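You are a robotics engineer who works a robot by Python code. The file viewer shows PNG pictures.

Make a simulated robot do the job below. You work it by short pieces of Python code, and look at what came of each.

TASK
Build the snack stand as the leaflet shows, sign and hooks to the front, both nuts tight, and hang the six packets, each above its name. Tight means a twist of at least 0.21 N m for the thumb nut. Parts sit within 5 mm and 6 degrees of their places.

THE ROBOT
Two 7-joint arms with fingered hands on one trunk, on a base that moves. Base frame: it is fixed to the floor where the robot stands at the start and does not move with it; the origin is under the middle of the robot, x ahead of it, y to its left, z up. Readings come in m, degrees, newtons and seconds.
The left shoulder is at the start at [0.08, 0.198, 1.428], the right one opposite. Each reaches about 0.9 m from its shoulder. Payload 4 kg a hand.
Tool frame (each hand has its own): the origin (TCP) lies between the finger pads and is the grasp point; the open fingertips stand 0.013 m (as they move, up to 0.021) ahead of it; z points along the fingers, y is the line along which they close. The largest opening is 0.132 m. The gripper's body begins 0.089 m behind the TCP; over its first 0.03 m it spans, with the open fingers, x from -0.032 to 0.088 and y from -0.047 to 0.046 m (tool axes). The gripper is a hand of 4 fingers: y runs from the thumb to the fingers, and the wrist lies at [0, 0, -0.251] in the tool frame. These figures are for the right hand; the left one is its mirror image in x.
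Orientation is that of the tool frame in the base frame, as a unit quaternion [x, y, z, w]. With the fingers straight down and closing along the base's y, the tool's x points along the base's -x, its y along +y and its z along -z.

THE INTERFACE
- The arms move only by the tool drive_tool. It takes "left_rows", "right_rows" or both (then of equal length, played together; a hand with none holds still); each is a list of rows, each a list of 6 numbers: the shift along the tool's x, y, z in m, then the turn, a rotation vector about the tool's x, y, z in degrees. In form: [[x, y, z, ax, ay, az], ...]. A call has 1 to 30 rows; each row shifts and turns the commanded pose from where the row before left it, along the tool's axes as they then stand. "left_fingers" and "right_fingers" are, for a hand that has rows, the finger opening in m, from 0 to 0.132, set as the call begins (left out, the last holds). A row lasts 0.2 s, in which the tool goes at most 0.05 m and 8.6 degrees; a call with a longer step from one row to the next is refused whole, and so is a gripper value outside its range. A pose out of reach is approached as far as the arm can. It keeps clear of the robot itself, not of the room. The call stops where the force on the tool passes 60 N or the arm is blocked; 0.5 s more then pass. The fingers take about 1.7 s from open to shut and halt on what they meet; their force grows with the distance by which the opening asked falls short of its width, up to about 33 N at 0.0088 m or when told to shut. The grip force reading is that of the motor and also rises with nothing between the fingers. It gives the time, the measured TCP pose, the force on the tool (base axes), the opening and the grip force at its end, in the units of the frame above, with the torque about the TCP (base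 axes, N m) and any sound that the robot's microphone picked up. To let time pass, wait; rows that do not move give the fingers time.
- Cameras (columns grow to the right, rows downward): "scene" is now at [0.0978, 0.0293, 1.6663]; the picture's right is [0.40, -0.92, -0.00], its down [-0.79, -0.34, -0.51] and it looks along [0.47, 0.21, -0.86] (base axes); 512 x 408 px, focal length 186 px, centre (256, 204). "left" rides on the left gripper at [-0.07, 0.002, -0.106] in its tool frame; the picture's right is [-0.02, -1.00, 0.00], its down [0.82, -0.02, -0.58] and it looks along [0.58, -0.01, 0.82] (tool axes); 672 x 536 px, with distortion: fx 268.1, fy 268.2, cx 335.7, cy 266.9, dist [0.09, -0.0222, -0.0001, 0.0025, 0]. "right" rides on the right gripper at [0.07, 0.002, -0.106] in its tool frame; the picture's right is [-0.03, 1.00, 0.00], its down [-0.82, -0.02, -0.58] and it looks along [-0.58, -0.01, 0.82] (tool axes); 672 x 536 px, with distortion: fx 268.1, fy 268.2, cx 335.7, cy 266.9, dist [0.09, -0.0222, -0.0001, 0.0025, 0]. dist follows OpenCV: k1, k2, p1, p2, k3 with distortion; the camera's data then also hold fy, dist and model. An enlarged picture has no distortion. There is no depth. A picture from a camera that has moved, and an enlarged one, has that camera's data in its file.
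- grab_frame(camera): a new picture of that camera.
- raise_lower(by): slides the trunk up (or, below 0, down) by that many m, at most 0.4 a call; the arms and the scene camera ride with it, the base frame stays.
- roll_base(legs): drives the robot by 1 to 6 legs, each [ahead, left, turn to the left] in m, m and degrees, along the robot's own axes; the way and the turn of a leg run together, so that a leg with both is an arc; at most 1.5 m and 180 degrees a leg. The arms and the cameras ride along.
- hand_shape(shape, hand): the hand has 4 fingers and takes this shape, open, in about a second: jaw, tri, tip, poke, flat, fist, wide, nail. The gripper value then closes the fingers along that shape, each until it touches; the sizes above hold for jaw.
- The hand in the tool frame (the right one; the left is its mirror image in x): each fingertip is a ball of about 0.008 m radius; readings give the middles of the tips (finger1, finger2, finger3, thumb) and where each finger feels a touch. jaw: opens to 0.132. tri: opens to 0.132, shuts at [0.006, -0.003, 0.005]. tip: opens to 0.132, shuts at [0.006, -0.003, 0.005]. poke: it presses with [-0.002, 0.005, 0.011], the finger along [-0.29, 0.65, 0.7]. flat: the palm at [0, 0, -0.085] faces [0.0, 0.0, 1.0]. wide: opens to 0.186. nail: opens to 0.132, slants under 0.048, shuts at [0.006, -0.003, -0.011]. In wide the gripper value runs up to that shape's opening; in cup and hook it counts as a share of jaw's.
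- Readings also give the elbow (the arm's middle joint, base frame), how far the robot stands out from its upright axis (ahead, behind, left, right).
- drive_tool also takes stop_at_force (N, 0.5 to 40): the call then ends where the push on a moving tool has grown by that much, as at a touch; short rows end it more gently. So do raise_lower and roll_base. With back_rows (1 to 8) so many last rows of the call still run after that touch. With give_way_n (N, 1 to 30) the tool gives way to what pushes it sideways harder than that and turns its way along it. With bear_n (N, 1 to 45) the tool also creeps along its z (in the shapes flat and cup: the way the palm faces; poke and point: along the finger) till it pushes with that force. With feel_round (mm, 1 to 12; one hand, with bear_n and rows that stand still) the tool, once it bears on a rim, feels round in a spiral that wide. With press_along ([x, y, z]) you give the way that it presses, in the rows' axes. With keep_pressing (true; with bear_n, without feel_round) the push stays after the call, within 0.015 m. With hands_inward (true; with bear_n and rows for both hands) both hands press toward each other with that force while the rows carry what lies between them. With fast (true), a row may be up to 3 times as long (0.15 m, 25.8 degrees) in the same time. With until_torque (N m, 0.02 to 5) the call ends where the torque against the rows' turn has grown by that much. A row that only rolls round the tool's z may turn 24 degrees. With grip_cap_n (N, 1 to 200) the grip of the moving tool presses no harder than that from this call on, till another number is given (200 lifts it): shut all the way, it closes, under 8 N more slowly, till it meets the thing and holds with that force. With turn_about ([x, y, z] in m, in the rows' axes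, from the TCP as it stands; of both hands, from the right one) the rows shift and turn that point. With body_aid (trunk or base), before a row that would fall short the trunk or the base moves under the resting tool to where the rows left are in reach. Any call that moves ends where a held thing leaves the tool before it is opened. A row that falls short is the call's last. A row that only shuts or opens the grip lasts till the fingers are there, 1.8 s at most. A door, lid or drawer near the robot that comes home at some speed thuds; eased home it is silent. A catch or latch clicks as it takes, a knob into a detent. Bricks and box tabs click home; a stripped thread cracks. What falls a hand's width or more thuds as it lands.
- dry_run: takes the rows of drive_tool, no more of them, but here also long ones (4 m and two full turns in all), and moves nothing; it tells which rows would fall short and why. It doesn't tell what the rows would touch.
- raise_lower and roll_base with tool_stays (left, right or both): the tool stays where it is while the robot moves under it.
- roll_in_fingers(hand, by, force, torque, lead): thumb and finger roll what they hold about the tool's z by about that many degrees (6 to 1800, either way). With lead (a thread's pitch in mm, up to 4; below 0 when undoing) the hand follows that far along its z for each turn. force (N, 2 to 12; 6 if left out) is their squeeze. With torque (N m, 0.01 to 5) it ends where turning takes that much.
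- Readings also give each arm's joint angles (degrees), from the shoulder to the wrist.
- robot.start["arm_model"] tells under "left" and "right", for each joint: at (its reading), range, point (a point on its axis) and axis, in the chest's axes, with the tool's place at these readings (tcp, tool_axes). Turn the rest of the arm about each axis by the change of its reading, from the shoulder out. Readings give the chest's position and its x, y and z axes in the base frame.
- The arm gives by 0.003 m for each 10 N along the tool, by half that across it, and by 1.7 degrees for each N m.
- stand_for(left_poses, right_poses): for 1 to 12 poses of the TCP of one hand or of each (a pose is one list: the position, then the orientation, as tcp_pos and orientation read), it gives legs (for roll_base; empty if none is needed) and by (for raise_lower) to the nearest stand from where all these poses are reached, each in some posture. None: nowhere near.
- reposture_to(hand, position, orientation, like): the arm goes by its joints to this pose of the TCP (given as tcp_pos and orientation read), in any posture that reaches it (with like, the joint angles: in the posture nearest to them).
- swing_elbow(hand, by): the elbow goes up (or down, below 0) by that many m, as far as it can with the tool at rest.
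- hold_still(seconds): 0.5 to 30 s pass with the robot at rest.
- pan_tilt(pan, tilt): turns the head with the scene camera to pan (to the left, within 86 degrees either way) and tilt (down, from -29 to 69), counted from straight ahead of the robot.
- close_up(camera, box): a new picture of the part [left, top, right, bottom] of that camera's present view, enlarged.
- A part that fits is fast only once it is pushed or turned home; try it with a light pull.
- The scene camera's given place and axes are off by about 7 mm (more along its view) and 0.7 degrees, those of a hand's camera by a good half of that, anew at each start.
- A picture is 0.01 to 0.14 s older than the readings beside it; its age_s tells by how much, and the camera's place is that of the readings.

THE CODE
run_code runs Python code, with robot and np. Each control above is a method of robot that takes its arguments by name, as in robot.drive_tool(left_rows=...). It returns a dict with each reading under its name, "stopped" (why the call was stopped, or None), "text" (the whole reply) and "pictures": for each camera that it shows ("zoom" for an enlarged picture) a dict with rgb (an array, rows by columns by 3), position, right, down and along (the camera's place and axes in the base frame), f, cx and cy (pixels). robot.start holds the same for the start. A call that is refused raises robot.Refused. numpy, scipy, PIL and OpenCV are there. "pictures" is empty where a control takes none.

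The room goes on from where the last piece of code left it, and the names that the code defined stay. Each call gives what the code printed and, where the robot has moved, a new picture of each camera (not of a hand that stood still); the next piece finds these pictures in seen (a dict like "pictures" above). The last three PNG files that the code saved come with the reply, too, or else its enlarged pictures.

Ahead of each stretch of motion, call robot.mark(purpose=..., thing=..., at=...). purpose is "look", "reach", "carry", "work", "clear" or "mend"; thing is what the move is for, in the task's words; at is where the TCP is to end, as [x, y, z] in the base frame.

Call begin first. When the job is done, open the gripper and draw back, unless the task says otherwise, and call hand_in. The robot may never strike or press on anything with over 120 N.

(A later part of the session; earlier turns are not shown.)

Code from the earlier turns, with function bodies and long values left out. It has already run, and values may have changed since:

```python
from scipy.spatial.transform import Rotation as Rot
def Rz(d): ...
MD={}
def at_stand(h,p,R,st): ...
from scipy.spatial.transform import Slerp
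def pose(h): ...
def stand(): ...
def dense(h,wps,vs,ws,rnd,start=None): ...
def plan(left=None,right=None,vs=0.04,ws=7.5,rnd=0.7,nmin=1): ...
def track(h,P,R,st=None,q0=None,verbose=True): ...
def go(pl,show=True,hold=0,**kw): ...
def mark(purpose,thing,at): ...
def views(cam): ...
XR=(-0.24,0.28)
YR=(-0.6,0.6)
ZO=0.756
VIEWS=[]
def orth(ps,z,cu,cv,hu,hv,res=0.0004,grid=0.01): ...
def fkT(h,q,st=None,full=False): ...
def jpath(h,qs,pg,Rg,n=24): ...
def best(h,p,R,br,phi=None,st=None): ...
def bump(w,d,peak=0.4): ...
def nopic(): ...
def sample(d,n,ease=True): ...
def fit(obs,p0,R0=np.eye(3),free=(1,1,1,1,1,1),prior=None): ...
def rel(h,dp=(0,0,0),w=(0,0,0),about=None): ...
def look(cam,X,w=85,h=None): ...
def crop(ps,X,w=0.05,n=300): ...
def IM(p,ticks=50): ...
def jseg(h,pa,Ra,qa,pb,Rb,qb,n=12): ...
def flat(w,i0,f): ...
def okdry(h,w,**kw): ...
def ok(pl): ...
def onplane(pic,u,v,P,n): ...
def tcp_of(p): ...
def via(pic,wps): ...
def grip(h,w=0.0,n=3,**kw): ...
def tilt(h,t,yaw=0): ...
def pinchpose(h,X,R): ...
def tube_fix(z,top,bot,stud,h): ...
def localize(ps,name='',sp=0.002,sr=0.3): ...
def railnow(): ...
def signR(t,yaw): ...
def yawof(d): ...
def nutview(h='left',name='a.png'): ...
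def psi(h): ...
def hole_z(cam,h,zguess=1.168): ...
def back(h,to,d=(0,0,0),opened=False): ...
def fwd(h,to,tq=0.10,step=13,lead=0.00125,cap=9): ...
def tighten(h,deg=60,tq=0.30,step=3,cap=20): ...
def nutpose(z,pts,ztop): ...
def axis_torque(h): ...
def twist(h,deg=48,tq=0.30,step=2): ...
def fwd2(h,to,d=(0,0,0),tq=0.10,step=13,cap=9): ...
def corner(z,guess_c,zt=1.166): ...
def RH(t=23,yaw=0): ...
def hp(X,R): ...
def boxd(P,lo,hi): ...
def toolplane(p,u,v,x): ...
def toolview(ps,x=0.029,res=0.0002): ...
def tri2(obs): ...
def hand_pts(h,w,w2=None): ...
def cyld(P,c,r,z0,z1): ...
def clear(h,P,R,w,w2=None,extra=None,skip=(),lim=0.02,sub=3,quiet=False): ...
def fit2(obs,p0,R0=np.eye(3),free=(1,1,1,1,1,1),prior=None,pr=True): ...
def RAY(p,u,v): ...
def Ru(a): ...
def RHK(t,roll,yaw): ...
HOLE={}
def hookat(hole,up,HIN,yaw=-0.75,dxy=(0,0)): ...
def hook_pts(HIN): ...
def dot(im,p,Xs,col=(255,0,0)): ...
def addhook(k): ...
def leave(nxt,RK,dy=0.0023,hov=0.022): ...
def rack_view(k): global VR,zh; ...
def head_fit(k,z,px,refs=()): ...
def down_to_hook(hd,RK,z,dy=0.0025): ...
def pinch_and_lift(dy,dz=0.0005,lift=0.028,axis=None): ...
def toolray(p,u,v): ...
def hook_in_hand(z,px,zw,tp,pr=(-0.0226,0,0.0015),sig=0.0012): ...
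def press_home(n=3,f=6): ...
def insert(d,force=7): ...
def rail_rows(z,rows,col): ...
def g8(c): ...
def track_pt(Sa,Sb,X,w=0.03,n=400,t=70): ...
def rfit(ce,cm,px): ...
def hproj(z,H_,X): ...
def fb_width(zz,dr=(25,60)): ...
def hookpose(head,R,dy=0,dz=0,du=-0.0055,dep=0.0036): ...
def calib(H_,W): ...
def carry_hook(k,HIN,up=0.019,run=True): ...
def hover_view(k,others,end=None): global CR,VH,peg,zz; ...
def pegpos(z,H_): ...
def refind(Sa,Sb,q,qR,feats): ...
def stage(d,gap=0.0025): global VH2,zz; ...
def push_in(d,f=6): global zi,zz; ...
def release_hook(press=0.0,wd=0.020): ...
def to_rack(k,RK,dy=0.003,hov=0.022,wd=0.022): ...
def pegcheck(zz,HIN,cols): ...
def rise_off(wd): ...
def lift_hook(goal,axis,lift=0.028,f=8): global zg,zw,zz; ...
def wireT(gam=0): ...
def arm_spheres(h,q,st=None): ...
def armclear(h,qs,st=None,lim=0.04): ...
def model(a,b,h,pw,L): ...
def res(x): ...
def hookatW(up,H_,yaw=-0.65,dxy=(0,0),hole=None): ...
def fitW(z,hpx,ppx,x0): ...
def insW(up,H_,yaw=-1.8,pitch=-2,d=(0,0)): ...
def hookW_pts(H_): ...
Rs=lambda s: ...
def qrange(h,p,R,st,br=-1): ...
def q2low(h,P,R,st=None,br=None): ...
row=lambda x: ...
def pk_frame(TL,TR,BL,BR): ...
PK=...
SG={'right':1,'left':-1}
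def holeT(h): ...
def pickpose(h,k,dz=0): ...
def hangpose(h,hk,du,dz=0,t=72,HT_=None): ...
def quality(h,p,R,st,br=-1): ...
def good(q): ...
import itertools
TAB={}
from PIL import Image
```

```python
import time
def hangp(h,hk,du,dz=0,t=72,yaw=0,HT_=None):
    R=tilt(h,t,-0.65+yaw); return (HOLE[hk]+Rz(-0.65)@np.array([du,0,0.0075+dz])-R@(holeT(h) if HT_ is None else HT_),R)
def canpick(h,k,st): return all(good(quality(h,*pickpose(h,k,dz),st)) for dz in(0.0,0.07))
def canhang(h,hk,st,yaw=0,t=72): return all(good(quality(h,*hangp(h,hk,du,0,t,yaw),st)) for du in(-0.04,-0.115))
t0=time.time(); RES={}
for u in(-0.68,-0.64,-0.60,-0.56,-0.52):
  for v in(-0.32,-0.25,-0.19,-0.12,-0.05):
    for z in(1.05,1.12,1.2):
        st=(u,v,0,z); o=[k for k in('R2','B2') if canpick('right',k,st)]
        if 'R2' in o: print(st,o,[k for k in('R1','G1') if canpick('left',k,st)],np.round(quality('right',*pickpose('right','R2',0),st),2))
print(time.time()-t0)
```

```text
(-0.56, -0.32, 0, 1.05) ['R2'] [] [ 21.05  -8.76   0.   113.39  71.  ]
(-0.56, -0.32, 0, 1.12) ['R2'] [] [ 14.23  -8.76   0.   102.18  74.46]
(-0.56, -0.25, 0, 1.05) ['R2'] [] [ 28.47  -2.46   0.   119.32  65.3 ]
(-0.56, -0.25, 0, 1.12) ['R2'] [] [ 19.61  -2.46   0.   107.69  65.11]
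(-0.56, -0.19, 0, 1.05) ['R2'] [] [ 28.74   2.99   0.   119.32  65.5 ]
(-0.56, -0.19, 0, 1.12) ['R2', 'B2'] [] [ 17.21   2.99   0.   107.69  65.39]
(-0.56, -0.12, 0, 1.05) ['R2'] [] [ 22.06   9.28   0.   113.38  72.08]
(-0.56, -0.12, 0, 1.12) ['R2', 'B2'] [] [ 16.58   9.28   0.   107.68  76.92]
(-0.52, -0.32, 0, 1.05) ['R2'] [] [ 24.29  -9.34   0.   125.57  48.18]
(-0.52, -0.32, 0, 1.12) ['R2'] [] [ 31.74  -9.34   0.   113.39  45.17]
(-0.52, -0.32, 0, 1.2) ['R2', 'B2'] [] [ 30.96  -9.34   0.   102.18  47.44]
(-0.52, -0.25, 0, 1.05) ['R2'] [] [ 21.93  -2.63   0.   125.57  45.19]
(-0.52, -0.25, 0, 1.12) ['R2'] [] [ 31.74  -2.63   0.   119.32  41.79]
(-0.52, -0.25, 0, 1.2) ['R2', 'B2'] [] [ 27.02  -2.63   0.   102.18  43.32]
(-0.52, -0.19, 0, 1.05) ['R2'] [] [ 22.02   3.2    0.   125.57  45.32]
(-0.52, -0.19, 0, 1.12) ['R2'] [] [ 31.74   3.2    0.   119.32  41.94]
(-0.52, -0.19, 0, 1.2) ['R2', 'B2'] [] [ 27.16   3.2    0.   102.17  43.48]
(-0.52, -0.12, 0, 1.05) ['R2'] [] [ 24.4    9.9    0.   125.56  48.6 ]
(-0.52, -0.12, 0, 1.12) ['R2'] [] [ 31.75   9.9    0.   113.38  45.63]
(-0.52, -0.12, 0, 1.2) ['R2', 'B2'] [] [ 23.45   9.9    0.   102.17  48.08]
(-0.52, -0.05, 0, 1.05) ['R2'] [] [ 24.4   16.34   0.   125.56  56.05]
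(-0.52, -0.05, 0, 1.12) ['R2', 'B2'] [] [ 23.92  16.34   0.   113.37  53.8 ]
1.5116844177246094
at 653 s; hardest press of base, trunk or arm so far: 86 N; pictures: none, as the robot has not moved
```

```python
t0=time.time(); RES={}
for u in(-0.72,-0.69,-0.66,-0.63,-0.60,-0.56):
  for v in(-0.19,-0.14,-0.09,-0.04,0.02,0.08):
    for z in(1.10,1.15,1.2):
        st=(u,v,0,z); o=['r:'+k for k in('R2','B2','G2','B1') if canpick('right',k,st)]+['l:'+k for k in('R1','G1') if canpick('left',k,st)]
        for h in('right','left'):
            for hk in('uL','uM','uR','lL','lM','lR'):
                for yaw in(0,10*SG[h],20*SG[h]):
                    if canhang(h,hk,st,yaw): o.append('%s>%s%s'%(h[0],hk,'' if yaw==0 else '(%d)'%abs(yaw))); break
        RES[st]=o
print(time.time()-t0)
for st,o in RES.items(): print(st[0],st[1],st[3],' '.join(o))
```

```text
l>lR(20)
-0.72 -0.19 1.15 r>uM(20) r>uR r>lM(20) r>lR l>uL l>uM l>uR(20) l>lL l>lM l>lR(20)
-0.72 -0.19 1.2 r>uM(20) r>uR r>lM(20) r>lR l>uL l>uM l>uR(20) l>lL l>lM l>lR(20)
-0.72 -0.14 1.1 r:B1 l:R1 r>uM(10) r>uR r>lM(10) r>lR l>uL l>uM(10) l>uR(20) l>lL l>lM(10)
-0.72 -0.14 1.15 l:R1 r>uM(10) r>uR r>lM(10) r>lR l>uL l>uM(10) l>lL l>lM(10)
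-0.72 -0.14 1.2 r>uM(10) r>uR r>lM(10) r>lR l>uL l>uM(10) l>lL l>lM(10)
-0.72 -0.09 1.1 r:B1 l:R1 l:G1 r>uL(20) r>uM r>uR r>lL(20) r>lM r>lR l>uL l>uM(20) l>lL l>lM(20)
-0.72 -0.09 1.15 r:B1 l:R1 r>uL(20) r>uM r>uR r>lL(20) r>lM r>lR l>uL l>uM(20) l>lL l>lM(20)
-0.72 -0.09 1.2 r>uL(20) r>uM r>uR r>lL(20) r>lM r>lR l>uL l>uM(20) l>lL l>lM(20)
-0.72 -0.04 1.1 r:B1 l:R1 l:G1 r>uL(10) r>uM r>uR r>lL(10) r>lM r>lR l>uL(10) l>uM(20) l>lL(20)
-0.72 -0.04 1.15 r:B1 l:R1 l:G1 r>uL(10) r>uM r>uR r>lL(10) r>lM r>lR l>uL(10) l>lL(20)
-0.72 -0.04 1.2 l:R1 r>uL(10) r>uM r>uR r>lL(10) r>lM r>lR l>uL(10) l>lL(20)
-0.72 0.02 1.1 r:B1 l:R1 l:G1 r>uL r>uM r>uR r>lL r>lM r>lR l>uL(20) l>uR
-0.72 0.02 1.15 l:R1 l:G1 r>uL r>uM r>uR r>lL r>lM r>lR
-0.72 0.02 1.2 l:R1 l:G1 r>uL r>uM r>uR r>lL r>lM r>lR
-0.72 0.08 1.1 l:R1 l:G1 r>uL r>uM r>uR r>lL r>lM r>lR l>uM l>uR
-0.72 0.08 1.15 l:R1 l:G1 r>uL r>uM r>uR r>lL r>lM r>lR l>uR
-0.72 0.08 1.2 l:R1 l:G1 r>uL r>uM r>uR r>lL r>lM r>lR l>uR
-0.69 -0.19 1.1 r:B2 r:G2 r:B1 l:R1 r>uR(10) r>lR(10) l>uL l>uM l>uR(20) l>lL l>lM l>lR(20)
-0.69 -0.19 1.15 r:B2 r:G2 r:B1 r>uR(10) r>lR(10) l>uL l>uM l>uR(20) l>lL l>lM l>lR(20)
-0.69 -0.19 1.2 r:G2 r:B1 r>uR(10) r>lR(10) l>uL l>uM l>uR(20) l>lL l>lM l>lR(20)
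-0.69 -0.14 1.1 r:B2 r:G2 r:B1 l:R1 r>uM(20) r>uR r>lM(20) r>lR l>uL l>uM(10) l>lL l>lM(10)
-0.69 -0.14 1.15 r:G2 r:B1 l:R1 r>uM(20) r>uR r>lM(20) r>lR l>uL l>uM(10) l>lL l>lM(10)
-0.69 -0.14 1.2 r:G2 r:B1 r>uM(20) r>uR r>lM(20) r>lR l>uL l>uM(10) l>lL l>lM(10)
-0.69 -0.09 1.1 r:G2 r:B1 l:R1 l:G1 r>uL(20) r>uM(10) r>uR r>lL(20) r>lM(10) r>lR l>uL l>uM(20) l>lL(10)
-0.69 -0.09 1.15 r:G2 r:B1 l:R1 r>uL(20) r>uM(10) r>uR r>lL(20) r>lM(10) r>lR l>uL(10) l>uM(20) l>lL(10) l>lM(20)
-0.69 -0.09 1.2 r:B1 l:R1 r>uL(20) r>uM(10) r>uR r>lL(20) r>lM(10) r>lR l>uL(10) l>uM(20) l>lL(10) l>lM(20)
-0.69 -0.04 1.1 r:G2 r:B1 l:R1 l:G1 r>uL(20) r>uM r>uR r>lL(20) r>lM r>lR l>uL(10) l>lL(20)
-0.69 -0.04 1.15 r:B1 l:R1 l:G1 r>uL(20) r>uM r>uR r>lL(20) r>lM r>lR l>uL(20) l>lL(20)
-0.69 -0.04 1.2 r:B1 l:R1 r>uL(20) r>uM r>uR r>lL(20) r>lM r>lR l>uL(20) l>lL(20)
-0.69 0.02 1.1 r:B1 l:R1 l:G1 r>uL r>uM r>uR r>lL r>lM r>lR l>uR
-0.69 0.02 1.15 r:B1 l:R1 l:G1 r>uL r>uM r>uR r>lL r>lM r>lR
-0.69 0.02 1.2 r:B1 l:R1 l:G1 r>uL r>uM r>uR r>lL r>lM r>lR
-0.69 0.08 1.1 r:B1 l:R1 l:G1 r>uL r>uM r>uR r>lL r>lM r>lR l>uR
-0.69 0.08 1.15 r:B1 l:R1 l:G1 r>uL r>uM r>uR r>lL r>lM r>lR l>uR
-0.69 0.08 1.2 l:R1 l:G1 r>uL r>uM r>uR r>lL r>lM r>lR l>uR
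-0.66 -0.19 1.1 r:B2 r:G2 r:B1 l:R1 r>uR(20) r>lR(20) l>uL l>uM l>uR(20) l>lL l>lM l>lR(20)
-0.66 -0.19 1.15 r:B2 r:G2 r:B1 l:R1 r>uR(20) r>lR(20) l>uL l>uM l>uR(20) l>lL l>lM l>lR(20)
-0.66 -0.19 1.2 r:B2 r:G2 r:B1 r>uR(20) r>lR(20) l>uL l>uM l>uR(20) l>lL l>lM l>lR(20)
-0.66 -0.14 1.1 r:B2 r:G2 r:B1 l:R1 l:G1 r>uM(20) r>uR(10) r>lM(20) r>lR(10) l>uL l>uM(10) l>lL l>lM(10)
-0.66 -0.14 1.15 r:B2 r:G2 r:B1 l:R1 r>uM(20) r>uR(10) r>lM(20) r>lR(10) l>uL l>uM(10) l>lL l>lM(10)
-0.66 -0.14 1.2 r:B2 r:G2 r:B1 l:R1 r>uM(20) r>uR(10) r>lM(20) r>lR(10) l>uL l>uM(10) l>lL l>lM(10)
-0.66 -0.09 1.1 r:B2 r:G2 r:B1 l:R1 l:G1 r>uM(10) r>uR r>lM(20) r>lR l>uL l>uM(20) l>lL(10)
-0.66 -0.09 1.15 r:B2 r:G2 r:B1 l:R1 l:G1 r>uM(10) r>uR r>lM(20) r>lR l>uL(10) l>lL(10)
-0.66 -0.09 1.2 r:G2 r:B1 l:R1 r>uM(10) r>uR r>lM(20) r>lR l>uL(10) l>lL(10)
-0.66 -0.04 1.1 r:G2 r:B1 l:R1 l:G1 r>uL(20) r>uM r>uR r>lL(20) r>lM(10) r>lR l>uL(20) l>lL(20)
-0.66 -0.04 1.15 r:G2 r:B1 l:R1 l:G1 r>uL(20) r>uM r>uR r>lL(20) r>lM(10) r>lR l>uL(20) l>lL(20)
-0.66 -0.04 1.2 r:G2 r:B1 l:R1 l:G1 r>uL(20) r>uM r>uR r>lL(20) r>lM(10) r>lR l>uL(20) l>lL(20)
-0.66 0.02 1.1 r:G2 r:B1 l:G1 r>uL(10) r>uM r>uR r>lL(10) r>lM r>lR
-0.66 0.02 1.15 r:G2 r:B1 l:R1 l:G1 r>uL(10) r>uM r>uR r>lL(10) r>lM r>lR
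-0.66 0.02 1.2 r:B1 l:R1 l:G1 r>uL(10) r>uM r>uR r>lL(10) r>lM r>lR
-0.66 0.08 1.1 r:B1 r>uL r>uM r>uR r>lL r>lM r>lR l>uR
-0.66 0.08 1.15 r:B1 l:R1 l:G1 r>uL r>uM r>uR r>lL r>lM r>lR l>uR
-0.66 0.08 1.2 r:B1 l:R1 l:G1 r>uL r>uM r>uR r>lL r>lM r>lR
-0.63 -0.19 1.1 r:B2 r:G2 r:B1 l:R1 r>uR(20) r>lR(20) l>uL l>uM l>uR(20) l>lL l>lM(10) l>lR(20)
-0.63 -0.19 1.15 r:B2 r:G2 r:B1 l:R1 r>uR(20) r>lR(20) l>uL l>uM(10) l>uR(20) l>lL l>lM l>lR(20)
-0.63 -0.19 1.2 r:B2 r:G2 r:B1 r>uR(20) r>lR(20) l>uL l>uM l>uR(20) l>lL l>lM(10) l>lR(20)
-0.63 -0.14 1.1 r:B2 r:G2 r:B1 l:R1 l:G1 r>uR(10) r>lR(10) l>uL l>uM(20) l>lL l>lM(20)
-0.63 -0.14 1.15 r:B2 r:G2 r:B1 l:R1 r>uR(10) r>lR(10) l>uL l>uM(20) l>lL l>lM(20)
-0.63 -0.14 1.2 r:B2 r:G2 r:B1 l:R1 r>uR(10) r>lR(10) l>uL l>uM(20) l>lL l>lM(20)
-0.63 -0.09 1.1 r:B2 r:G2 r:B1 l:G1 r>uM(20) r>uR r>lM(20) r>lR l>uL(10) l>lL(10)
-0.63 -0.09 1.15 r:B2 r:G2 r:B1 l:R1 l:G1 r>uM(20) r>uR r>lM(20) r>lR l>uL(10) l>lL(10)
-0.63 -0.09 1.2 r:B2 r:G2 r:B1 l:R1 r>uM(20) r>uR r>lM(20) r>lR l>uL(10) l>lL(10)
-0.63 -0.04 1.1 r:B2 r:G2 r:B1 l:G1 r>uM(10) r>uR r>lM(10) r>lR l>uL(20) l>lL(20)
-0.63 -0.04 1.15 r:B2 r:G2 r:B1 l:R1 l:G1 r>uM(10) r>uR r>lM(10) r>lR l>uL(20) l>lL(20)
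-0.63 -0.04 1.2 r:B2 r:G2 r:B1 l:R1 l:G1 r>uM(10) r>uR r>lM(10) r>lR l>uL(20) l>lL(20)
-0.63 0.02 1.1 r:G2 r:B1 r>uL(20) r>uM r>uR r>lL(20) r>lM r>lR
-0.63 0.02 1.15 r:G2 r:B1 l:R1 l:G1 r>uL(20) r>uM r>uR r>lL(20) r>lM r>lR
-0.63 0.02 1.2 r:G2 r:B1 l:R1 l:G1 r>uL(20) r>uM r>uR r>lL(20) r>lM r>lR
-0.63 0.08 1.1 r:G2 r:B1 r>uL r>uM r>uR r>lL r>lM r>lR l>uR
-0.63 0.08 1.15 r:G2 r:B1 l:R1 r>uL r>uM r>uR r>lL r>lM r>lR
-0.63 0.08 1.2 r:B1 l:R1 l:G1 r>uL r>uM r>uR r>lL r>lM r>lR
-0.6 -0.19 1.1 r:B2 r:G2 r:B1 l>uL l>uM(10) l>uR(20) l>lL l>lM(20) l>lR(20)
-0.6 -0.19 1.15 r:B2 r:G2 r:B1 l:R1 l>uL l>uM(10) l>lL l>lM(10) l>lR(20)
-0.6 -0.19 1.2 r:B2 r:G2 r:B1 l:R1 l>uL l>uM(10) l>uR(20) l>lL l>lM(10) l>lR(20)
-0.6 -0.14 1.1 r:B2 r:G2 r:B1 l:G1 r>uR(20) r>lR(20) l>uL l>uM(20) l>lL(10) l>lM(20)
-0.6 -0.14 1.15 r:B2 r:G2 r:B1 l:R1 l:G1 r>uR(20) r>lR(20) l>uL l>uM(20) l>lL l>lM(20)
-0.6 -0.14 1.2 r:B2 r:G2 r:B1 l:R1 r>uR(20) r>lR(20) l>uL(10) l>uM(20) l>lL l>lM(20)
-0.6 -0.09 1.1 r:B2 r:G2 r:B1 l:G1 r>uR(10) r>lR(10) l>uL(10) l>lL(20)
-0.6 -0.09 1.15 r:B2 r:G2 r:B1 l:G1 r>uR(10) r>lR(10) l>uL(10) l>lL(10)
-0.6 -0.09 1.2 r:B2 r:G2 r:B1 l:R1 r>uR(10) r>lR(10) l>uL(10) l>lL(10)
-0.6 -0.04 1.1 r:B2 r:G2 r:B1 r>uM(20) r>uR r>lM(20) r>lR l>uL(20) l>lL(20)
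-0.6 -0.04 1.15 r:B2 r:G2 r:B1 l:G1 r>uM(20) r>uR r>lM(20) r>lR l>uL(20) l>lL(20)
-0.6 -0.04 1.2 r:B2 r:G2 r:B1 l:R1 l:G1 r>uM(20) r>uR r>lM(20) r>lR l>uL(20) l>lL(20)
-0.6 0.02 1.1 r:B2 r:G2 r:B1 r>uL(20) r>uM(10) r>uR r>lL(20) r>lM(10) r>lR
-0.6 0.02 1.15 r:B2 r:G2 r:B1 r>uL(20) r>uM(10) r>uR r>lL(20) r>lM(10) r>lR
-0.6 0.02 1.2 r:G2 r:B1 l:R1 l:G1 r>uL(20) r>uM(10) r>uR r>lL(20) r>lM(10) r>lR
-0.6 0.08 1.1 r:G2 r:B1 r>uL(10) r>uM r>uR r>lL(10) r>lM l>uR
-0.6 0.08 1.15 r:G2 r:B1 r>uL(10) r>uM r>uR r>lL(10) r>lM r>lR
-0.6 0.08 1.2 r:G2 r:B1 l:R1 l:G1 r>uL(10) r>uM r>lL(10) r>lM r>lR
-0.56 -0.19 1.1 r:R2 l>uL l>uM(10) l>lL(10)
-0.56 -0.19 1.15 r:R2 r:B2 r:G2 r:B1 l>uL(10) l>uM(20) l>lL(10)
-0.56 -0.19 1.2 r:B2 r:G2 r:B1 l:R1 l>uL(10) l>lL(10)
-0.56 -0.14 1.1 r:R2 r:B2 l>uL(10) l>uM(20) l>lL(20)
-0.56 -0.14 1.15 r:B2 r:G2 r:B1 l>uL(20) l>lL(20)
-0.56 -0.14 1.2 r:B2 r:G2 r:B1 l:R1 l>uL(20) l>lL(20)
-0.56 -0.09 1.1 r:B2 r>uR(20) l>uL(10)
-0.56 -0.09 1.15 r:B2 r:G2 r:B1 l:G1 r>uR(20) r>lR(20)
-0.56 -0.09 1.2 r:B2 r:G2 r:B1 l:R1 l:G1 r>uR(20) r>lR(20)
-0.56 -0.04 1.1 r:B2 r:G2 r>uR(10) l>uL(20)
-0.56 -0.04 1.15 r:B2 r:G2 r:B1 r>uR(10)
-0.56 -0.04 1.2 r:B2 r:G2 r:B1 l:R1 l:G1
-0.56 0.02 1.1 r:B2 r:G2 r>uM(20) r>uR
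-0.56 0.02 1.15 r:B2 r:G2 r:B1 r>uM(20)
-0.56 0.02 1.2 r:B2 r:G2 r:B1 l:G1
-0.56 0.08 1.1 r:B2 r:G2 r>uL(20) r>uM r>lL(20) l>uR
-0.56 0.08 1.15 r:B2 r:G2 r:B1 r>uL(20) r>uM r>lL(20) r>lM
-0.56 0.08 1.2 r:G2 r:B1 r>uL(20) r>uM r>lL(20)
at 653 s; hardest press of base, trunk or arm so far: 86 N; pictures: none, as the robot has not moved
```

```python
print(MD['left']['ax'][0],MD['right']['ax'][0])
def quality(h,p,R,st,br=-1):
    s=[x for x in at_stand(h,p,R,st) if x[1]==br]
    if not s: return None
    Q=np.array([x[2] for x in s]); m=max(x[3] for x in s); out=Q[0,0]   # outward yaw
    lean=0.167*np.sin(np.radians(max(0,-Q[:,1].min())))*np.sin(np.radians(max(out,0)))
    return m,out,lean,np.abs(Q[:,5]).min(),Q[:,1].min()
print(quality('left',*pose('left'),stand()),quality('right',*pose('right'),stand()))
RES={}
for u in(-0.70,-0.66,-0.63,-0.55):
  for v in(-0.19,-0.14,-0.09,-0.04,0.0,0.04):
    for z in(1.10,1.15,1.2):
        st=(u,v,0,z); o=['r:'+k for k in('R2','B2','G2','B1') if canpick('right',k,st)]+['l:'+k for k in('R1','G1') if canpick('left',k,st)]
        for h in('right','left'):
            for hk in('uL','uM','uR','lL','lM','lR'):
                for yaw in(0,10*SG[h],20*SG[h]):
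                    if canhang(h,hk,st,yaw): o.append('%s>%s%s'%(h[0],hk,'' if yaw==0 else '(%d)'%abs(yaw))); break
        RES[st]=o
for st,o in RES.items(): print(st[0],st[1],st[3],' '.join(o))
```

```text
[-0.0011 -0.0003  1.    ] [ 0.0011  0.0003 -1.    ]
(np.float64(16.1699667292917), np.float64(39.382574039440065), np.float64(0.03582322924182344), np.float64(132.07713459204507), np.float64(-19.75995269048515)) (np.float64(44.67910319097757), np.float64(-3.373729757737774), np.float64(0.0), np.float64(103.2514515902302), np.float64(-2.5154262053415906))
-0.7 -0.19 1.1 r:B2 r:G2 r:B1 l:R1 r>uM(20) r>uR(10) r>lM(20) r>lR(10) l>uM l>uR l>lM l>lR
-0.7 -0.19 1.15 r:G2 r:B1 r>uM(20) r>uR(10) r>lM(20) r>lR(10) l>uM l>uR l>lM l>lR
-0.7 -0.19 1.2 r:G2 r>uM(20) r>uR(10) r>lM(20) r>lR(10) l>uM l>uR l>lM l>lR
-0.7 -0.14 1.1 r:G2 r:B1 l:R1 r>uM(20) r>uR r>lM(20) r>lR l>uL l>uM l>uR l>lL l>lM l>lR
-0.7 -0.14 1.15 r:G2 r:B1 l:R1 r>uM(20) r>uR r>lM(20) r>lR l>uL l>uM l>uR l>lL l>lM l>lR
-0.7 -0.14 1.2 r:B1 r>uM(20) r>uR r>lM(20) r>lR l>uL l>uM l>uR l>lL l>lM l>lR
-0.7 -0.09 1.1 r:G2 r:B1 l:R1 l:G1 r>uL(20) r>uM(10) r>uR r>lL(20) r>lM(10) r>lR l>uL l>uM l>uR l>lL l>lM l>lR
-0.7 -0.09 1.15 r:G2 r:B1 l:R1 r>uL(20) r>uM(10) r>uR r>lL(20) r>lM(10) r>lR l>uL l>uM l>uR l>lL l>lM l>lR
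-0.7 -0.09 1.2 r:B1 l:R1 r>uL(20) r>uM(10) r>uR r>lL(20) r>lM(10) r>lR l>uL l>uM l>uR l>lL l>lM l>lR
-0.7 -0.04 1.1 r:B1 l:R1 l:G1 r>uL(10) r>uM r>uR r>lL(10) r>lM r>lR l>uL l>uM l>uR l>lL l>lM l>lR
-0.7 -0.04 1.15 r:B1 l:R1 l:G1 r>uL(10) r>uM r>uR r>lL(10) r>lM r>lR l>uL l>uM l>uR l>lL l>lM l>lR
-0.7 -0.04 1.2 r:B1 l:R1 r>uL(10) r>uM r>uR r>lL(10) r>lM r>lR l>uL l>uM l>uR l>lL l>lM l>lR
-0.7 0.0 1.1 r:B1 l:R1 l:G1 r>uL(10) r>uM r>uR r>lL(10) r>lM r>lR l>uL l>uM l>uR(10) l>lL l>lM l>lR(10)
-0.7 0.0 1.15 r:B1 l:R1 l:G1 r>uL(10) r>uM r>uR r>lL(10) r>lM r>lR l>uL l>uM l>uR(10) l>lL l>lM l>lR(10)
-0.7 0.0 1.2 r:B1 l:R1 l:G1 r>uL(10) r>uM r>uR r>lL(10) r>lM r>lR l>uL l>uM l>uR(10) l>lL l>lM l>lR(10)
-0.7 0.04 1.1 r:B1 l:R1 l:G1 r>uL r>uM r>uR r>lL r>lM r>lR l>uL l>uM l>uR(20) l>lL l>lM l>lR(20)
-0.7 0.04 1.15 r:B1 l:R1 l:G1 r>uL r>uM r>uR r>lL r>lM r>lR l>uL l>uM l>uR(20) l>lL l>lM l>lR(20)
-0.7 0.04 1.2 l:R1 l:G1 r>uL r>uM r>uR r>lL r>lM r>lR l>uL l>uM l>uR(20) l>lL l>lM l>lR(20)
-0.66 -0.19 1.1 r:B2 r:G2 r:B1 l:R1 r>uR(20) r>lR(20) l>uM l>uR l>lM l>lR
-0.66 -0.19 1.15 r:B2 r:G2 r:B1 l:R1 r>uR(20) r>lR(20) l>uM l>uR l>lM l>lR
-0.66 -0.19 1.2 r:B2 r:G2 r:B1 r>uR(20) r>lR(20) l>uM l>uR l>lM l>lR
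-0.66 -0.14 1.1 r:B2 r:G2 r:B1 l:R1 l:G1 r>uM(20) r>uR(10) r>lM(20) r>lR(10) l>uL l>uM l>uR l>lL l>lM l>lR
-0.66 -0.14 1.15 r:B2 r:G2 r:B1 l:R1 r>uM(20) r>uR(10) r>lM(20) r>lR(10) l>uL l>uM l>uR l>lL l>lM l>lR
-0.66 -0.14 1.2 r:B2 r:G2 r:B1 l:R1 r>uM(20) r>uR(10) r>lM(20) r>lR(10) l>uL l>uM l>uR l>lL l>lM l>lR
-0.66 -0.09 1.1 r:B2 r:G2 r:B1 l:R1 l:G1 r>uM(10) r>uR r>lM(20) r>lR l>uL l>uM l>uR l>lL l>lM l>lR
-0.66 -0.09 1.15 r:B2 r:G2 r:B1 l:R1 l:G1 r>uM(10) r>uR r>lM(20) r>lR l>uL l>uM l>uR l>lL l>lM l>lR
-0.66 -0.09 1.2 r:G2 r:B1 l:R1 r>uM(10) r>uR r>lM(20) r>lR l>uL l>uM l>uR l>lL l>lM l>lR
-0.66 -0.04 1.1 r:G2 r:B1 l:R1 l:G1 r>uL(20) r>uM r>uR r>lL(20) r>lM(10) r>lR l>uL l>uM l>uR(10) l>lL l>lM l>lR(10)
-0.66 -0.04 1.15 r:G2 r:B1 l:R1 l:G1 r>uL(20) r>uM r>uR r>lL(20) r>lM(10) r>lR l>uL l>uM l>uR(10) l>lL l>lM l>lR(10)
-0.66 -0.04 1.2 r:G2 r:B1 l:R1 l:G1 r>uL(20) r>uM r>uR r>lL(20) r>lM(10) r>lR l>uL l>uM l>uR(10) l>lL l>lM l>lR(10)
-0.66 0.0 1.1 r:G2 r:B1 l:G1 r>uL(10) r>uM r>uR r>lL(10) r>lM r>lR l>uL l>uM l>uR(20) l>lL l>lM l>lR(20)
-0.66 0.0 1.15 r:G2 r:B1 l:R1 l:G1 r>uL(10) r>uM r>uR r>lL(10) r>lM r>lR l>uL l>uM l>uR(20) l>lL l>lM l>lR(20)
-0.66 0.0 1.2 r:G2 r:B1 l:R1 l:G1 r>uL(10) r>uM r>uR r>lL(10) r>lM r>lR l>uL l>uM l>uR(20) l>lL l>lM l>lR(20)
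-0.66 0.04 1.1 r:G2 r:B1 r>uL(10) r>uM r>uR r>lL(10) r>lM r>lR l>uL l>uM(10) l>lL l>lM(10)
-0.66 0.04 1.15 r:G2 r:B1 l:R1 l:G1 r>uL(10) r>uM r>uR r>lL(10) r>lM r>lR l>uL l>uM(10) l>lL l>lM(10)
-0.66 0.04 1.2 r:B1 l:R1 l:G1 r>uL(10) r>uM r>uR r>lL(10) r>lM r>lR l>uL l>uM(10) l>lL l>lM(10)
-0.63 -0.19 1.1 r:B2 r:G2 r:B1 l:R1 r>uR(20) r>lR(20) l>uM l>uR l>lM l>lR
-0.63 -0.19 1.15 r:B2 r:G2 r:B1 l:R1 r>uR(20) r>lR(20) l>uM l>uR l>lM l>lR
-0.63 -0.19 1.2 r:B2 r:G2 r:B1 r>uR(20) r>lR(20) l>uM l>uR l>lM l>lR
-0.63 -0.14 1.1 r:B2 r:G2 r:B1 l:R1 l:G1 r>uR(10) r>lR(10) l>uL l>uM l>uR l>lL l>lM l>lR
-0.63 -0.14 1.15 r:B2 r:G2 r:B1 l:R1 r>uR(10) r>lR(10) l>uL l>uM l>uR l>lL l>lM l>lR
-0.63 -0.14 1.2 r:B2 r:G2 r:B1 l:R1 r>uR(10) r>lR(10) l>uL l>uM l>uR l>lL l>lM l>lR
-0.63 -0.09 1.1 r:B2 r:G2 r:B1 l:G1 r>uM(20) r>uR r>lM(20) r>lR l>uL l>uM l>uR(10) l>lL l>lM l>lR(10)
-0.63 -0.09 1.15 r:B2 r:G2 r:B1 l:R1 l:G1 r>uM(20) r>uR r>lM(20) r>lR l>uL l>uM l>uR(10) l>lL l>lM l>lR(10)
-0.63 -0.09 1.2 r:B2 r:G2 r:B1 l:R1 r>uM(20) r>uR r>lM(20) r>lR l>uL l>uM l>uR(10) l>lL l>lM l>lR(10)
-0.63 -0.04 1.1 r:B2 r:G2 r:B1 l:G1 r>uM(10) r>uR r>lM(10) r>lR l>uL l>uM l>uR(20) l>lL l>lM l>lR(20)
-0.63 -0.04 1.15 r:B2 r:G2 r:B1 l:R1 l:G1 r>uM(10) r>uR r>lM(10) r>lR l>uL l>uM l>uR(20) l>lL l>lM l>lR(20)
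-0.63 -0.04 1.2 r:B2 r:G2 r:B1 l:R1 l:G1 r>uM(10) r>uR r>lM(10) r>lR l>uL l>uM l>uR(20) l>lL l>lM l>lR(20)
-0.63 0.0 1.1 r:B2 r:G2 r:B1 r>uL(20) r>uM r>uR r>lL(20) r>lM r>lR l>uL l>uM(10) l>lL l>lM(10)
-0.63 0.0 1.15 r:G2 r:B1 l:R1 l:G1 r>uL(20) r>uM r>uR r>lL(20) r>lM r>lR l>uL l>uM(10) l>lL l>lM(10)
-0.63 0.0 1.2 r:G2 r:B1 l:R1 l:G1 r>uL(20) r>uM r>uR r>lL(20) r>lM r>lR l>uL l>uM(10) l>lL l>lM(10)
-0.63 0.04 1.1 r:G2 r:B1 r>uL(10) r>uM r>uR r>lL(10) r>lM r>lR l>uL l>uM(20) l>lL l>lM(20)
-0.63 0.04 1.15 r:G2 r:B1 l:R1 l:G1 r>uL(10) r>uM r>uR r>lL(10) r>lM r>lR l>uL l>uM(20) l>lL l>lM(20)
-0.63 0.04 1.2 r:G2 r:B1 l:R1 l:G1 r>uL(10) r>uM r>uR r>lL(10) r>lM r>lR l>uL l>uM(20) l>lL l>lM(20)
-0.55 -0.19 1.1 r:R2 l>uR(10)
-0.55 -0.19 1.15 r:R2 r:B2 r:B1
-0.55 -0.19 1.2 r:B2 r:G2 r:B1 l:R1
-0.55 -0.14 1.1 r:R2 l>uM l>uR(20)
-0.55 -0.14 1.15 r:R2 r:B2 r:G2
-0.55 -0.14 1.2 r:B2 r:G2 r:B1 l:R1
-0.55 -0.09 1.1 r:R2 r:B2 r>uR(20) l>uM(10)
-0.55 -0.09 1.15 r:B2 r:G2 l:G1 r>uR(20) r>lR(20)
-0.55 -0.09 1.2 r:B2 r:G2 r:B1 l:R1 l:G1 r>lR(20)
-0.55 -0.04 1.1 r:B2 r>uR(10) l>uL l>uM(20)
-0.55 -0.04 1.15 r:B2 r:G2 l>uM(20)
-0.55 -0.04 1.2 r:B2 r:G2 r:B1 l:G1
-0.55 0.0 1.1 r:B2 r:G2 r>uM(20) r>uR l>uL(10)
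-0.55 0.0 1.15 r:B2 r:G2 r>uM(20) r>lM(20)
-0.55 0.0 1.2 r:B2 r:G2 r:B1 r>lM(20)
-0.55 0.04 1.1 r:B2 r:G2 r>uM(10) l>uL(20)
-0.55 0.04 1.15 r:B2 r:G2 r:B1 r>uM(10) l>uL(20)
-0.55 0.04 1.2 r:B2 r:G2 r:B1
at 653 s; hardest press of base, trunk or arm so far: 86 N; pictures: none, as the robot has not moved
```

```python
def show(h,p,R,st,name=''):
    q=quality(h,p,R,st)
    print(name,None if q is None else np.round(q,3).tolist(), None if q is None else np.round(best(h,p,R,-1,st=st)).astype(int), 'GOOD' if good(q) else '--')
S1=(-0.54,-0.17,0,1.15)
for dz in(0,0.08): show('right',*pickpose('right','R2',dz),S1,'R2 %.2f'%dz)
for S2 in [(-0.655,-0.06,0,1.15),(-0.665,-0.06,0,1.12)]:
    print(S2)
    for k in('B1','G2','B2'): show('right',*pickpose('right',k,0),S2,k)
    for k in('R1','G1'): show('left',*pickpose('left',k,0),S2,k)
    for h,hk,yaw in(('right','uL',20),('right','lL',20),('right','uM',5),('right','lM',5),('right','uR',0),('right','lR',0),('left','uL',0),('left','lL',0),('left','uR',-8),('left','lR',-8)):
        for du in(-0.04,-0.115): show(h,*hangp(h,hk,du,0,72,yaw),S2,'%s %s %.2f'%(h,hk,du))
```

```text
R2 0.00 [29.094, 4.963, 0.0, 107.685, 52.932] [   5   55   11   31   40 -119 -140] GOOD
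R2 0.08 [24.393, 4.963, 0.0, 119.317, 53.693] [   5   58   11   40   54 -140 -127] GOOD
(-0.655, -0.06, 0, 1.15)
B1 [31.74, 1.573, 0.0, 113.384, 31.404] [   2   34   31   40   48 -132  116] GOOD
G2 [33.549, 15.271, 0.0, 107.678, 43.435] [  15   46   19   36   44 -126  111] GOOD
B2 [12.4, 23.589, 0.0, 102.158, 73.606] [  24   74   -3   14   32 -102   98] GOOD
R1 [24.36, 11.024, 0.0, 119.342, 10.965] [  11   14   52   43   54 -140 -146] GOOD
G1 [16.732, 28.946, 0.0, 119.339, 22.348] [  29   27   34   47   54 -140 -155] GOOD
right uL -0.04 [43.134, -39.772, 0.0, 74.932, -16.094] [-40  11  38 100   8 -94 129] GOOD
right uL -0.12 [37.676, -48.544, 0.0, 82.803, -28.256] [ -49    1   45  107    4 -101  134] --
right lL -0.04 [43.182, -39.794, 0.0, 44.676, -32.12] [-40  -8  38  91  -8 -61 129] GOOD
right lL -0.12 [34.93, -48.568, 0.0, 50.781, -48.249] [-49 -13  30 107 -13 -70 137] --
right uM -0.04 [34.83, -38.823, 0.0, 81.096, -24.541] [ -39   11   33  108   -1 -103  137] GOOD
right uM -0.12 [30.271, -48.169, 0.0, 90.376, -36.487] [ -48    1   40  116   -5 -111  142] --
right lM -0.04 [29.831, -38.859, 0.0, 55.078, -39.822] [-39  -5  25 105 -17 -73 142] GOOD
right lM -0.12 [22.735, -48.215, 0.0, 63.512, -55.17] [-48  -6  10 124 -21 -83 149] --
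right uR -0.04 [37.13, -29.593, 0.0, 83.259, -31.328] [ -30   -3   48  107    3 -101  135] GOOD
right uR -0.12 [32.362, -38.363, 0.0, 87.608, -50.799] [ -38  -21   62  112   -4 -104  140] GOOD
right lR -0.04 [33.831, -29.706, 0.0, 51.675, -50.926] [-30 -15  31 108 -14 -71 138] GOOD
right lR -0.12 [25.495, -38.512, 0.0, 59.155, -65.629] [-39 -27  33 119 -20 -76 147] GOOD
left uL -0.04 [38.245, -13.714, 0.0, 77.692, -41.036] [-14 -12  56 109  17 -98 126] GOOD
left uL -0.12 [28.243, -18.409, 0.0, 78.8, -61.831] [-18 -32  67 118  13 -98 128] GOOD
left lL -0.04 [35.232, -13.695, 0.0, 40.832, -58.703] [-14 -31  48 103   0 -59 120] GOOD
left lL -0.12 [24.711, -18.386, 0.0, 47.299, -64.891] [-18 -41  41 120  -5 -60 126] GOOD
left uR -0.04 [38.355, -37.037, 0.0, 78.085, -26.779] [-37   0  51  98   2 -96 134] GOOD
left uR -0.12 [33.229, -46.041, 0.0, 86.729, -39.513] [ -46  -11   55  108   -3 -104  139] GOOD
left lR -0.04 [35.761, -37.033, 0.0, 50.138, -41.907] [-37  -7  26 105 -13 -70 136] GOOD
left lR -0.12 [27.105, -46.058, 0.0, 57.578, -57.635] [-46 -21  33 112 -19 -75 145] GOOD
(-0.665, -0.06, 0, 1.12)
B1 [28.889, 1.546, 0.0, 119.319, 35.841] [   2   37   37   31   48 -132  116] GOOD
G2 [31.751, 15.021, 0.0, 113.375, 48.055] [  15   53   10   42   48 -132  116] GOOD
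B2 None None --
R1 [24.36, 10.813, 0.0, 125.594, 15.337] [  11   16   59   33   54 -140 -146] GOOD
G1 [17.236, 28.442, 0.0, 119.34, 26.321] [  28   28   43   38   54 -140 -155] GOOD
right uL -0.04 [43.708, -38.808, 0.0, 74.614, -13.92] [-39   9  51  88   9 -94 128] GOOD
right uL -0.12 [37.91, -47.225, 0.0, 86.729, -22.447] [ -47    6   47  104    7 -106  134] GOOD
right lL -0.04 [44.801, -38.829, 0.0, 48.196, -29.563] [-39  -6  41  89  -5 -66 127] GOOD
right lL -0.12 [37.154, -47.249, 0.0, 53.436, -46.885] [-47 -13  37 104 -10 -74 135] GOOD
right uM -0.04 [35.38, -37.813, 0.0, 84.747, -17.832] [ -38    8   48   97    0 -102  137] GOOD
right uM -0.12 [31.243, -46.748, 0.0, 93.436, -31.078] [ -47    5   43  112   -2 -114  141] GOOD
right lM -0.04 [32.051, -37.847, 0.0, 57.604, -37.578] [-38  -4  31 102 -14 -76 140] GOOD
right lM -0.12 [25.681, -46.792, 0.0, 65.135, -54.349] [-47  -9  23 118 -17 -86 146] GOOD
right uR -0.04 [37.233, -28.704, 0.0, 87.299, -24.946] [ -29    3   49  104    6 -106  135] GOOD
right uR -0.12 [33.244, -36.972, 0.0, 95.168, -39.034] [ -37  -10   58  113    2 -113  139] GOOD
right lR -0.04 [35.726, -28.814, 0.0, 54.555, -49.16] [-29 -15  38 105 -11 -74 136] GOOD
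right lR -0.12 [28.259, -37.116, 0.0, 61.078, -65.708] [-37 -29  43 115 -17 -79 144] GOOD
left uL -0.04 [36.218, -13.244, 0.0, 87.441, -28.178] [ -13   -7   59  105   20 -103  127] GOOD
left uL -0.12 [29.32, -17.574, 0.0, 88.249, -50.99] [ -18  -21   66  116   19 -109  130] GOOD
left lL -0.04 [37.959, -13.226, 0.0, 45.055, -57.438] [-13 -22  41 109   5 -68 120] GOOD
left lL -0.12 [23.549, -17.551, 0.0, 51.209, -65.849] [-18 -35  40 123   0 -69 124] GOOD
left uR -0.04 [38.643, -36.049, 0.0, 82.055, -20.037] [ -36    6   51   96    5 -101  133] GOOD
left uR -0.12 [34.053, -44.625, 0.0, 94.439, -27.476] [ -45   -6   58  104    1 -108  138] GOOD
left lR -0.04 [37.63, -36.043, 0.0, 53.082, -39.723] [-36  -6  32 103  -9 -73 134] GOOD
left lR -0.12 [29.818, -44.638, 0.0, 59.594, -56.981] [-45 -21  41 109 -16 -78 142] GOOD
at 653 s; hardest press of base, trunk or arm so far: 86 N; pictures: none, as the robot has not moved
```

```python
def holeT(h): return np.array([-SG[h]*0.070,0,0.0045])
def RA(h,t,yaw): return tilt(h,t,yaw)@np.diag([-1.,-1,1])
def pickpose(h,k,dz=0):
    X_,a=PK[k]; R=RA(h,0,a); return (X_+[0,0,dz]-R@holeT(h),R)
def hangp(h,hk,du,dz=0,t=72,yaw=0,HT_=None):
    R=RA(h,t,-0.65+yaw); return (HOLE[hk]+Rz(-0.65)@np.array([du,0,0.0075+dz])-R@(holeT(h) if HT_ is None else HT_),R)
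S2=(-0.66,-0.08,0,1.15)
for k in('B1','G2','B2'): show('right',*pickpose('right',k,0),S2,k)
for k in('R1','G1'): show('left',*pickpose('left',k,0),S2,k)
for h,hk,yaw in(('right','uM',5),('right','lM',5),('right','uR',0),('left','lL',0),('left','uR',0),('left','lR',0)):
    for du in(-0.04,-0.10): show(h,*hangp(h,hk,du,0,72,yaw),S2,'%s %s %.2f'%(h,hk,du))
p,R=pose('right')
Rd=RA('right',0,10)
pl=plan(right=[(p+[-0.006,-0.025,0],R),(p+[-0.03,-0.11,0],R),((0.03,-0.42,0.975),Rd)],vs=0.035,rnd=0.5)
P,Rr=pl['right']; print(len(P)-1); print(np.round(P[:6],4))
clear('right',P,Rr,0.030); qs=track('right',P,Rr); q2low('right',P,Rr); armclear('right',qs); print(ok(pl))
```

```text
B1 [31.739, -0.439, 0.0, 113.385, 33.321] [   0   37   27   41   48 -132  -62] GOOD
G2 [33.547, 13.29, 0.0, 107.68, 43.433] [  13   46   20   36   44 -126  -67] GOOD
B2 [17.6, 21.744, 0.0, 96.794, 67.248] [  22   67    2   20   34 -108  -77] GOOD
R1 [29.747, 13.086, 0.0, 119.342, 14.142] [  13   15   58   32   49 -132   27] GOOD
G1 [31.718, 30.497, 0.0, 113.403, 27.718] [  30   30   38   37   48 -132   18] GOOD
right uM -0.04 [48.059, -40.769, 0.0, 82.159, -18.85] [-41   8  42  99  -4 -99 -42] GOOD
right uM -0.10 [39.801, -47.857, 0.0, 90.188, -27.353] [ -48    2   44  107   -7 -106  -38] GOOD
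right lM -0.04 [55.212, -40.803, 0.0, 56.75, -34.704] [-41 -10  40  91 -21 -71 -34] GOOD
right lM -0.10 [44.348, -47.898, 0.0, 63.212, -47.509] [-48 -22  46  96 -25 -76 -28] GOOD
right uR -0.04 [39.887, -32.216, 0.0, 84.461, -26.571] [ -32    2   43  107    1 -102  -44] GOOD
right uR -0.10 [37.845, -38.998, 0.0, 87.959, -42.257] [ -39  -13   57  109   -5 -105  -40] GOOD
left lL -0.04 [35.395, -9.494, 0.0, 39.314, -58.493] [ -9 -31  48 103   4 -58 -65] GOOD
left lL -0.10 [26.154, -11.882, 0.0, 44.583, -63.088] [-12 -40  44 117   2 -58 -62] GOOD
left uR -0.04 [48.553, -39.036, 0.0, 83.281, -22.643] [ -39    4   46   98   -6 -100  -40] GOOD
left uR -0.10 [39.772, -45.975, 0.0, 91.292, -31.724] [ -46   -3   48  107   -9 -107  -37] GOOD
left lR -0.04 [52.321, -39.036, 0.0, 58.451, -38.262] [-39 -14  42  92 -22 -72 -32] GOOD
left lR -0.10 [41.182, -45.99, 0.0, 64.915, -51.358] [-46 -25  47  98 -26 -77 -26] GOOD
17
[[-0.0476 -0.1111  1.1325]
 [-0.0522 -0.1292  1.1325]
 [-0.061  -0.162   1.1325]
 [-0.07   -0.1945  1.1323]
 [-0.0737 -0.2221  1.1284]
 [-0.0672 -0.2403  1.1172]]
  clearance: urail 5mm@0.0 [-18 -23   5]; headuR 14mm@0.0 [-18  23   5]; wireuR 7mm@0.0 [-18  23   5]; postR 8mm@0.0 [-18 -44 -58]; ringR 19mm@0.0 [-18  42 -66]; nutR 5mm@0.0 [-18  42 -66]
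right ok, least margin 7 at 11 end q [   3   32   55   26   60 -148  -43] phi [16, 16, 16, 16, 16, 16, 16, 16, 16, 16, 16, 16, 16, 16, 16, 16, 16]
  lowest possible q2 -9 (q1 7) at row 3
  arm clearance: 
True
at 653 s; hardest press of base, trunk or arm so far: 86 N; pictures: scene
```

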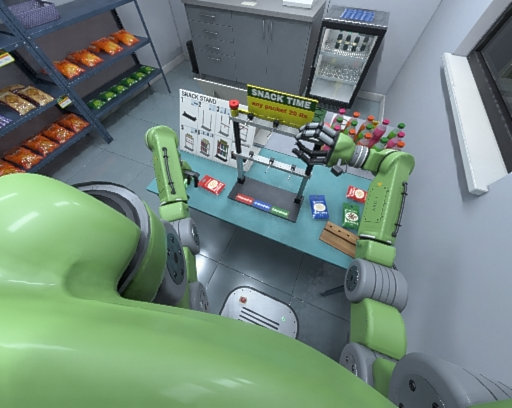

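```python
p,R=pose('right'); Rm_=Slerp([0,1],Rot.from_matrix([R,Rd]))(0.5).as_matrix()
d=dense('right',[(p+[-0.028,-0.095,0],R),((-0.03,-0.285,1.005),Rm_),((0.03,-0.42,0.965),Rd)],0.035,7.5,0.6,start=(p+[-0.0065,-0.024,0],R))
P2,R2=sample(d,int(np.ceil(d[0]+1.3)))
P=np.r_[[p,p+[-0.003,-0.009,0]],P2]; Rr=np.r_[[R,R],R2]; pl={'right':(P,Rr)}
clear('right',P,Rr,0.030); qs=track('right',P,Rr); q2low('right',P,Rr)
if ok(pl) and qs is not None:
    mark('clear','hook',P[-1]); go(pl)
```

```text
clearance: urail 5mm@0.0 [-18 -23   5]; headuR 14mm@0.0 [-18  23   5]; wireuR 7mm@0.0 [-18  23   5]; postR 8mm@0.0 [-18 -44 -58]; ringR 19mm@0.0 [-18  42 -66]; nutR 5mm@0.0 [-18  42 -66]
right ok, least margin 11 at 13 end q [   3   31   53   29   60 -148  -43] phi [16, 16, 16, 16, 16, 16, 16, 16, 16, 16, 16, 16, 16, 16, 16, 16, 16, 16]
  lowest possible q2 -9 (q1 6) at row 4
t 657.5 stopped: None stand [-0.6   -0.19  -0.113  1.258]
  right [ 0.0285 -0.4223  0.9652] x [-0.984 -0.176  0.002] z [-0.002  0.002 -1.   ] F [-0.1 -0.5  0.7] M [ 0.01 -0.02 -0.07] w 0.0305 gf 0.1 q [   3   30   56   25   59 -146  -45] elb [-0.269 -0.404  1.137]
  extra {"right joints allow a turn about the tool's z of": [220.0, -140.0], 'hardest press of base, trunk or arm so far': '86 N', 'stops so far': 1}
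at 658 s; hardest press of base, trunk or arm so far: 86 N; pictures: scene, right
```

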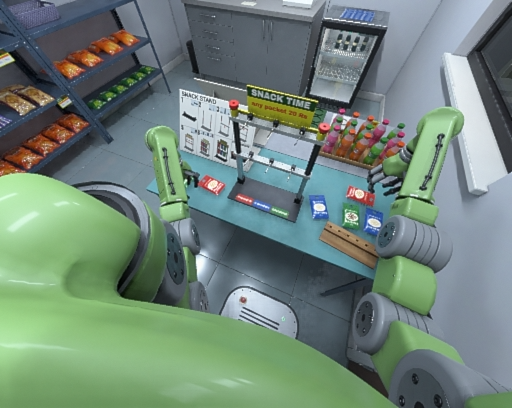

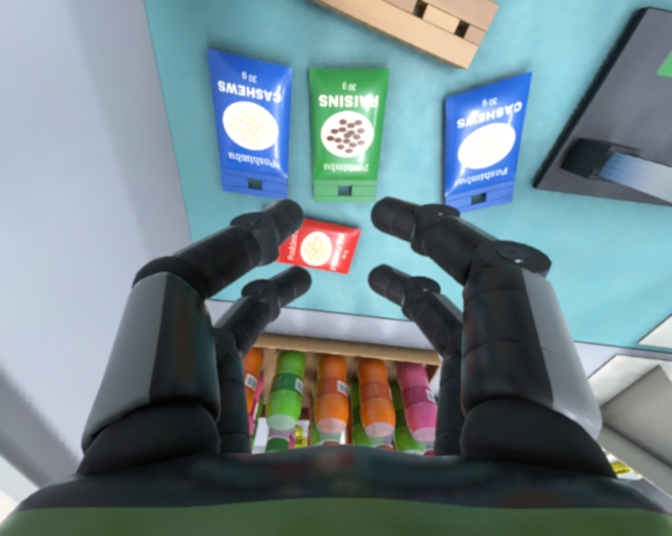

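```python
V30=localize(views('right'),'V30')
V30L=localize(views('left'),'V30L')
o=orth(V30,0.7605,0.06,-0.39,0.14,0.18,res=0.0004); o.save('a.png')
z=look('scene',[-0.03,-0.065,1.13],w=70); Image.fromarray(z['rgb']).save('b.png')
orth(V30L,0.7605,-0.08,0.33,0.08,0.17,res=0.0004).save('c.png')
```

```text
Traceback (most recent call last):
  File "code241", line 1, in <module>
    V30=localize(views('right'),'V30')
  File "code66", line 6, in localize
    addview(ps,name); i=len(VIEWS)-1; v=VIEWS[i]; pts={}
    ~~~~~~~^^^^^^^^^
  File "code10", line 14, in addview
    im=np.array(ortho(ps[1:],ZO,XR,YR,RES,grid=0)); g=cv2.cvtColor(im,cv2.COLOR_RGB2GRAY)
                ~~~~~^^^^^^^^^^^^^^^^^^^^^^^^^^^^
  File "code5", line 5, in ortho
    xs=np.arange(xr[1],xr[0],-res); ys=np.arange(yr[1],yr[0],-res)
                             ^^^^
TypeError: bad operand type for unary -: 'dict'
at 658 s; hardest press of base, trunk or arm so far: 86 N; pictures: 1750_zoom.png, 1751_zoom.png, 1752_zoom.png
```

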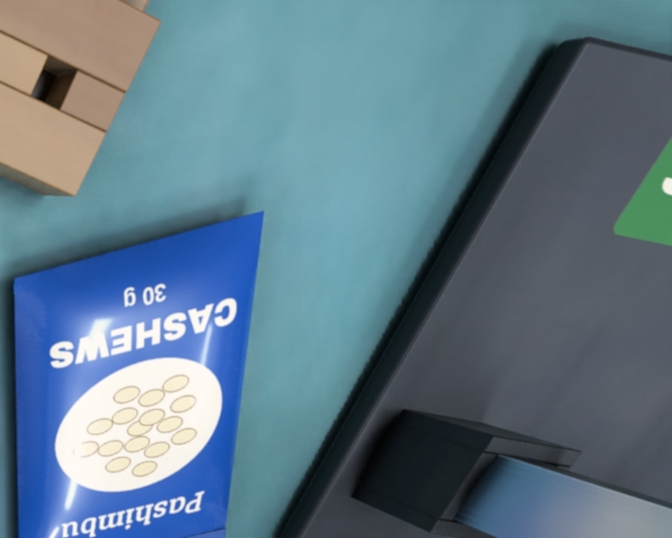

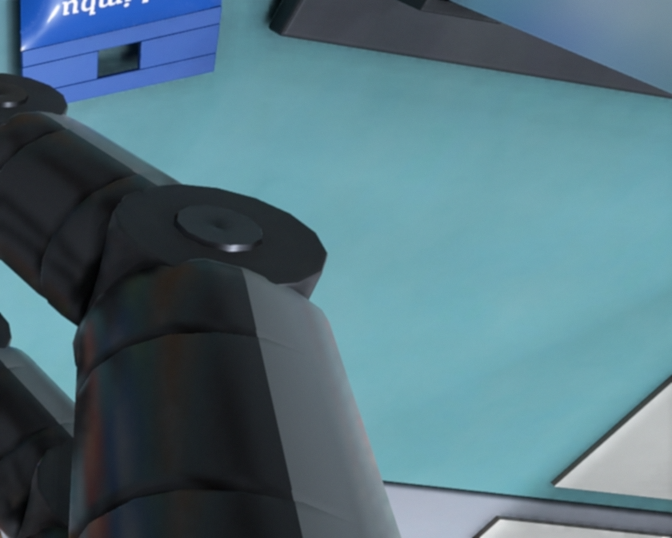

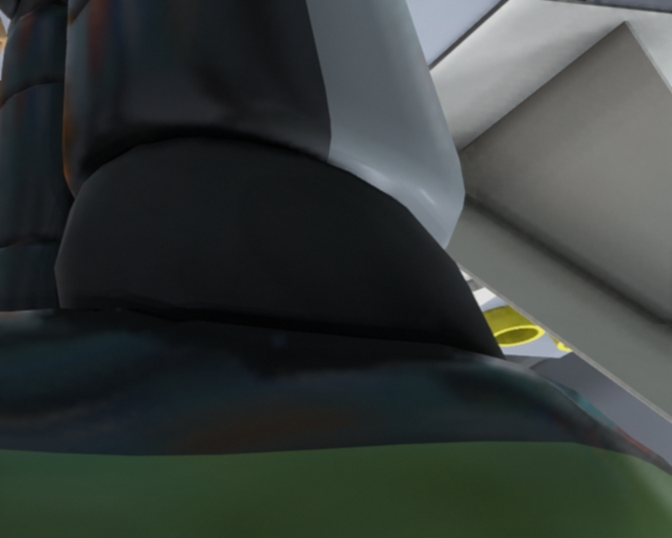

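```python
STANDS=RES
print(XR,YR,ZO, VIEWS[0].keys())
for k,v in VIEWS[0].items():
    if hasattr(v,'shape'): print(k,v.shape, v.min(0) if v.ndim==2 and v.shape[1]<4 else '', v.max(0) if v.ndim==2 and v.shape[1]<4 else '')
    elif hasattr(v,'size'): print(k,v.size)
```

```text
(-0.24, 0.28) (-0.6, 0.6) 0.756 dict_keys(['name', 'cam', 'p', 'ps', 'P', 'xy', 'de', 'an', 'im'])
P (430, 3) [-0.2371 -0.3986  0.756 ] [-0.0535  0.3427  0.756 ]
xy (430, 2) [-1.1503 -0.9244] [ 1.1042 -0.2345]
de (430, 128)  
an (430,)  
im (1040, 2400, 3)
at 658 s; hardest press of base, trunk or arm so far: 86 N; pictures: none, as the robot has not moved
```

```python
RES=0.0005
V30=localize(views('right'),'V30')
V30L=localize(views('left'),'V30L')
o=orth(V30,0.7605,0.06,-0.39,0.14,0.18,res=0.0004); o.save('a.png')
z=look('scene',[-0.03,-0.065,1.13],w=70); Image.fromarray(z['rgb']).save('b.png')
orth(V30L,0.7605,-0.08,0.33,0.08,0.17,res=0.0004).save('c.png')
```

```text
localize right 153 of 304 [ 0.3  -0.39 -0.54  0.01  0.06 -0.06]
localize left 0 of 3 [-0.44  0.02 -0.23  0.   -0.05 -0.01]
at 658 s; hardest press of base, trunk or arm so far: 86 N; pictures: a.png, b.png, c.png
```

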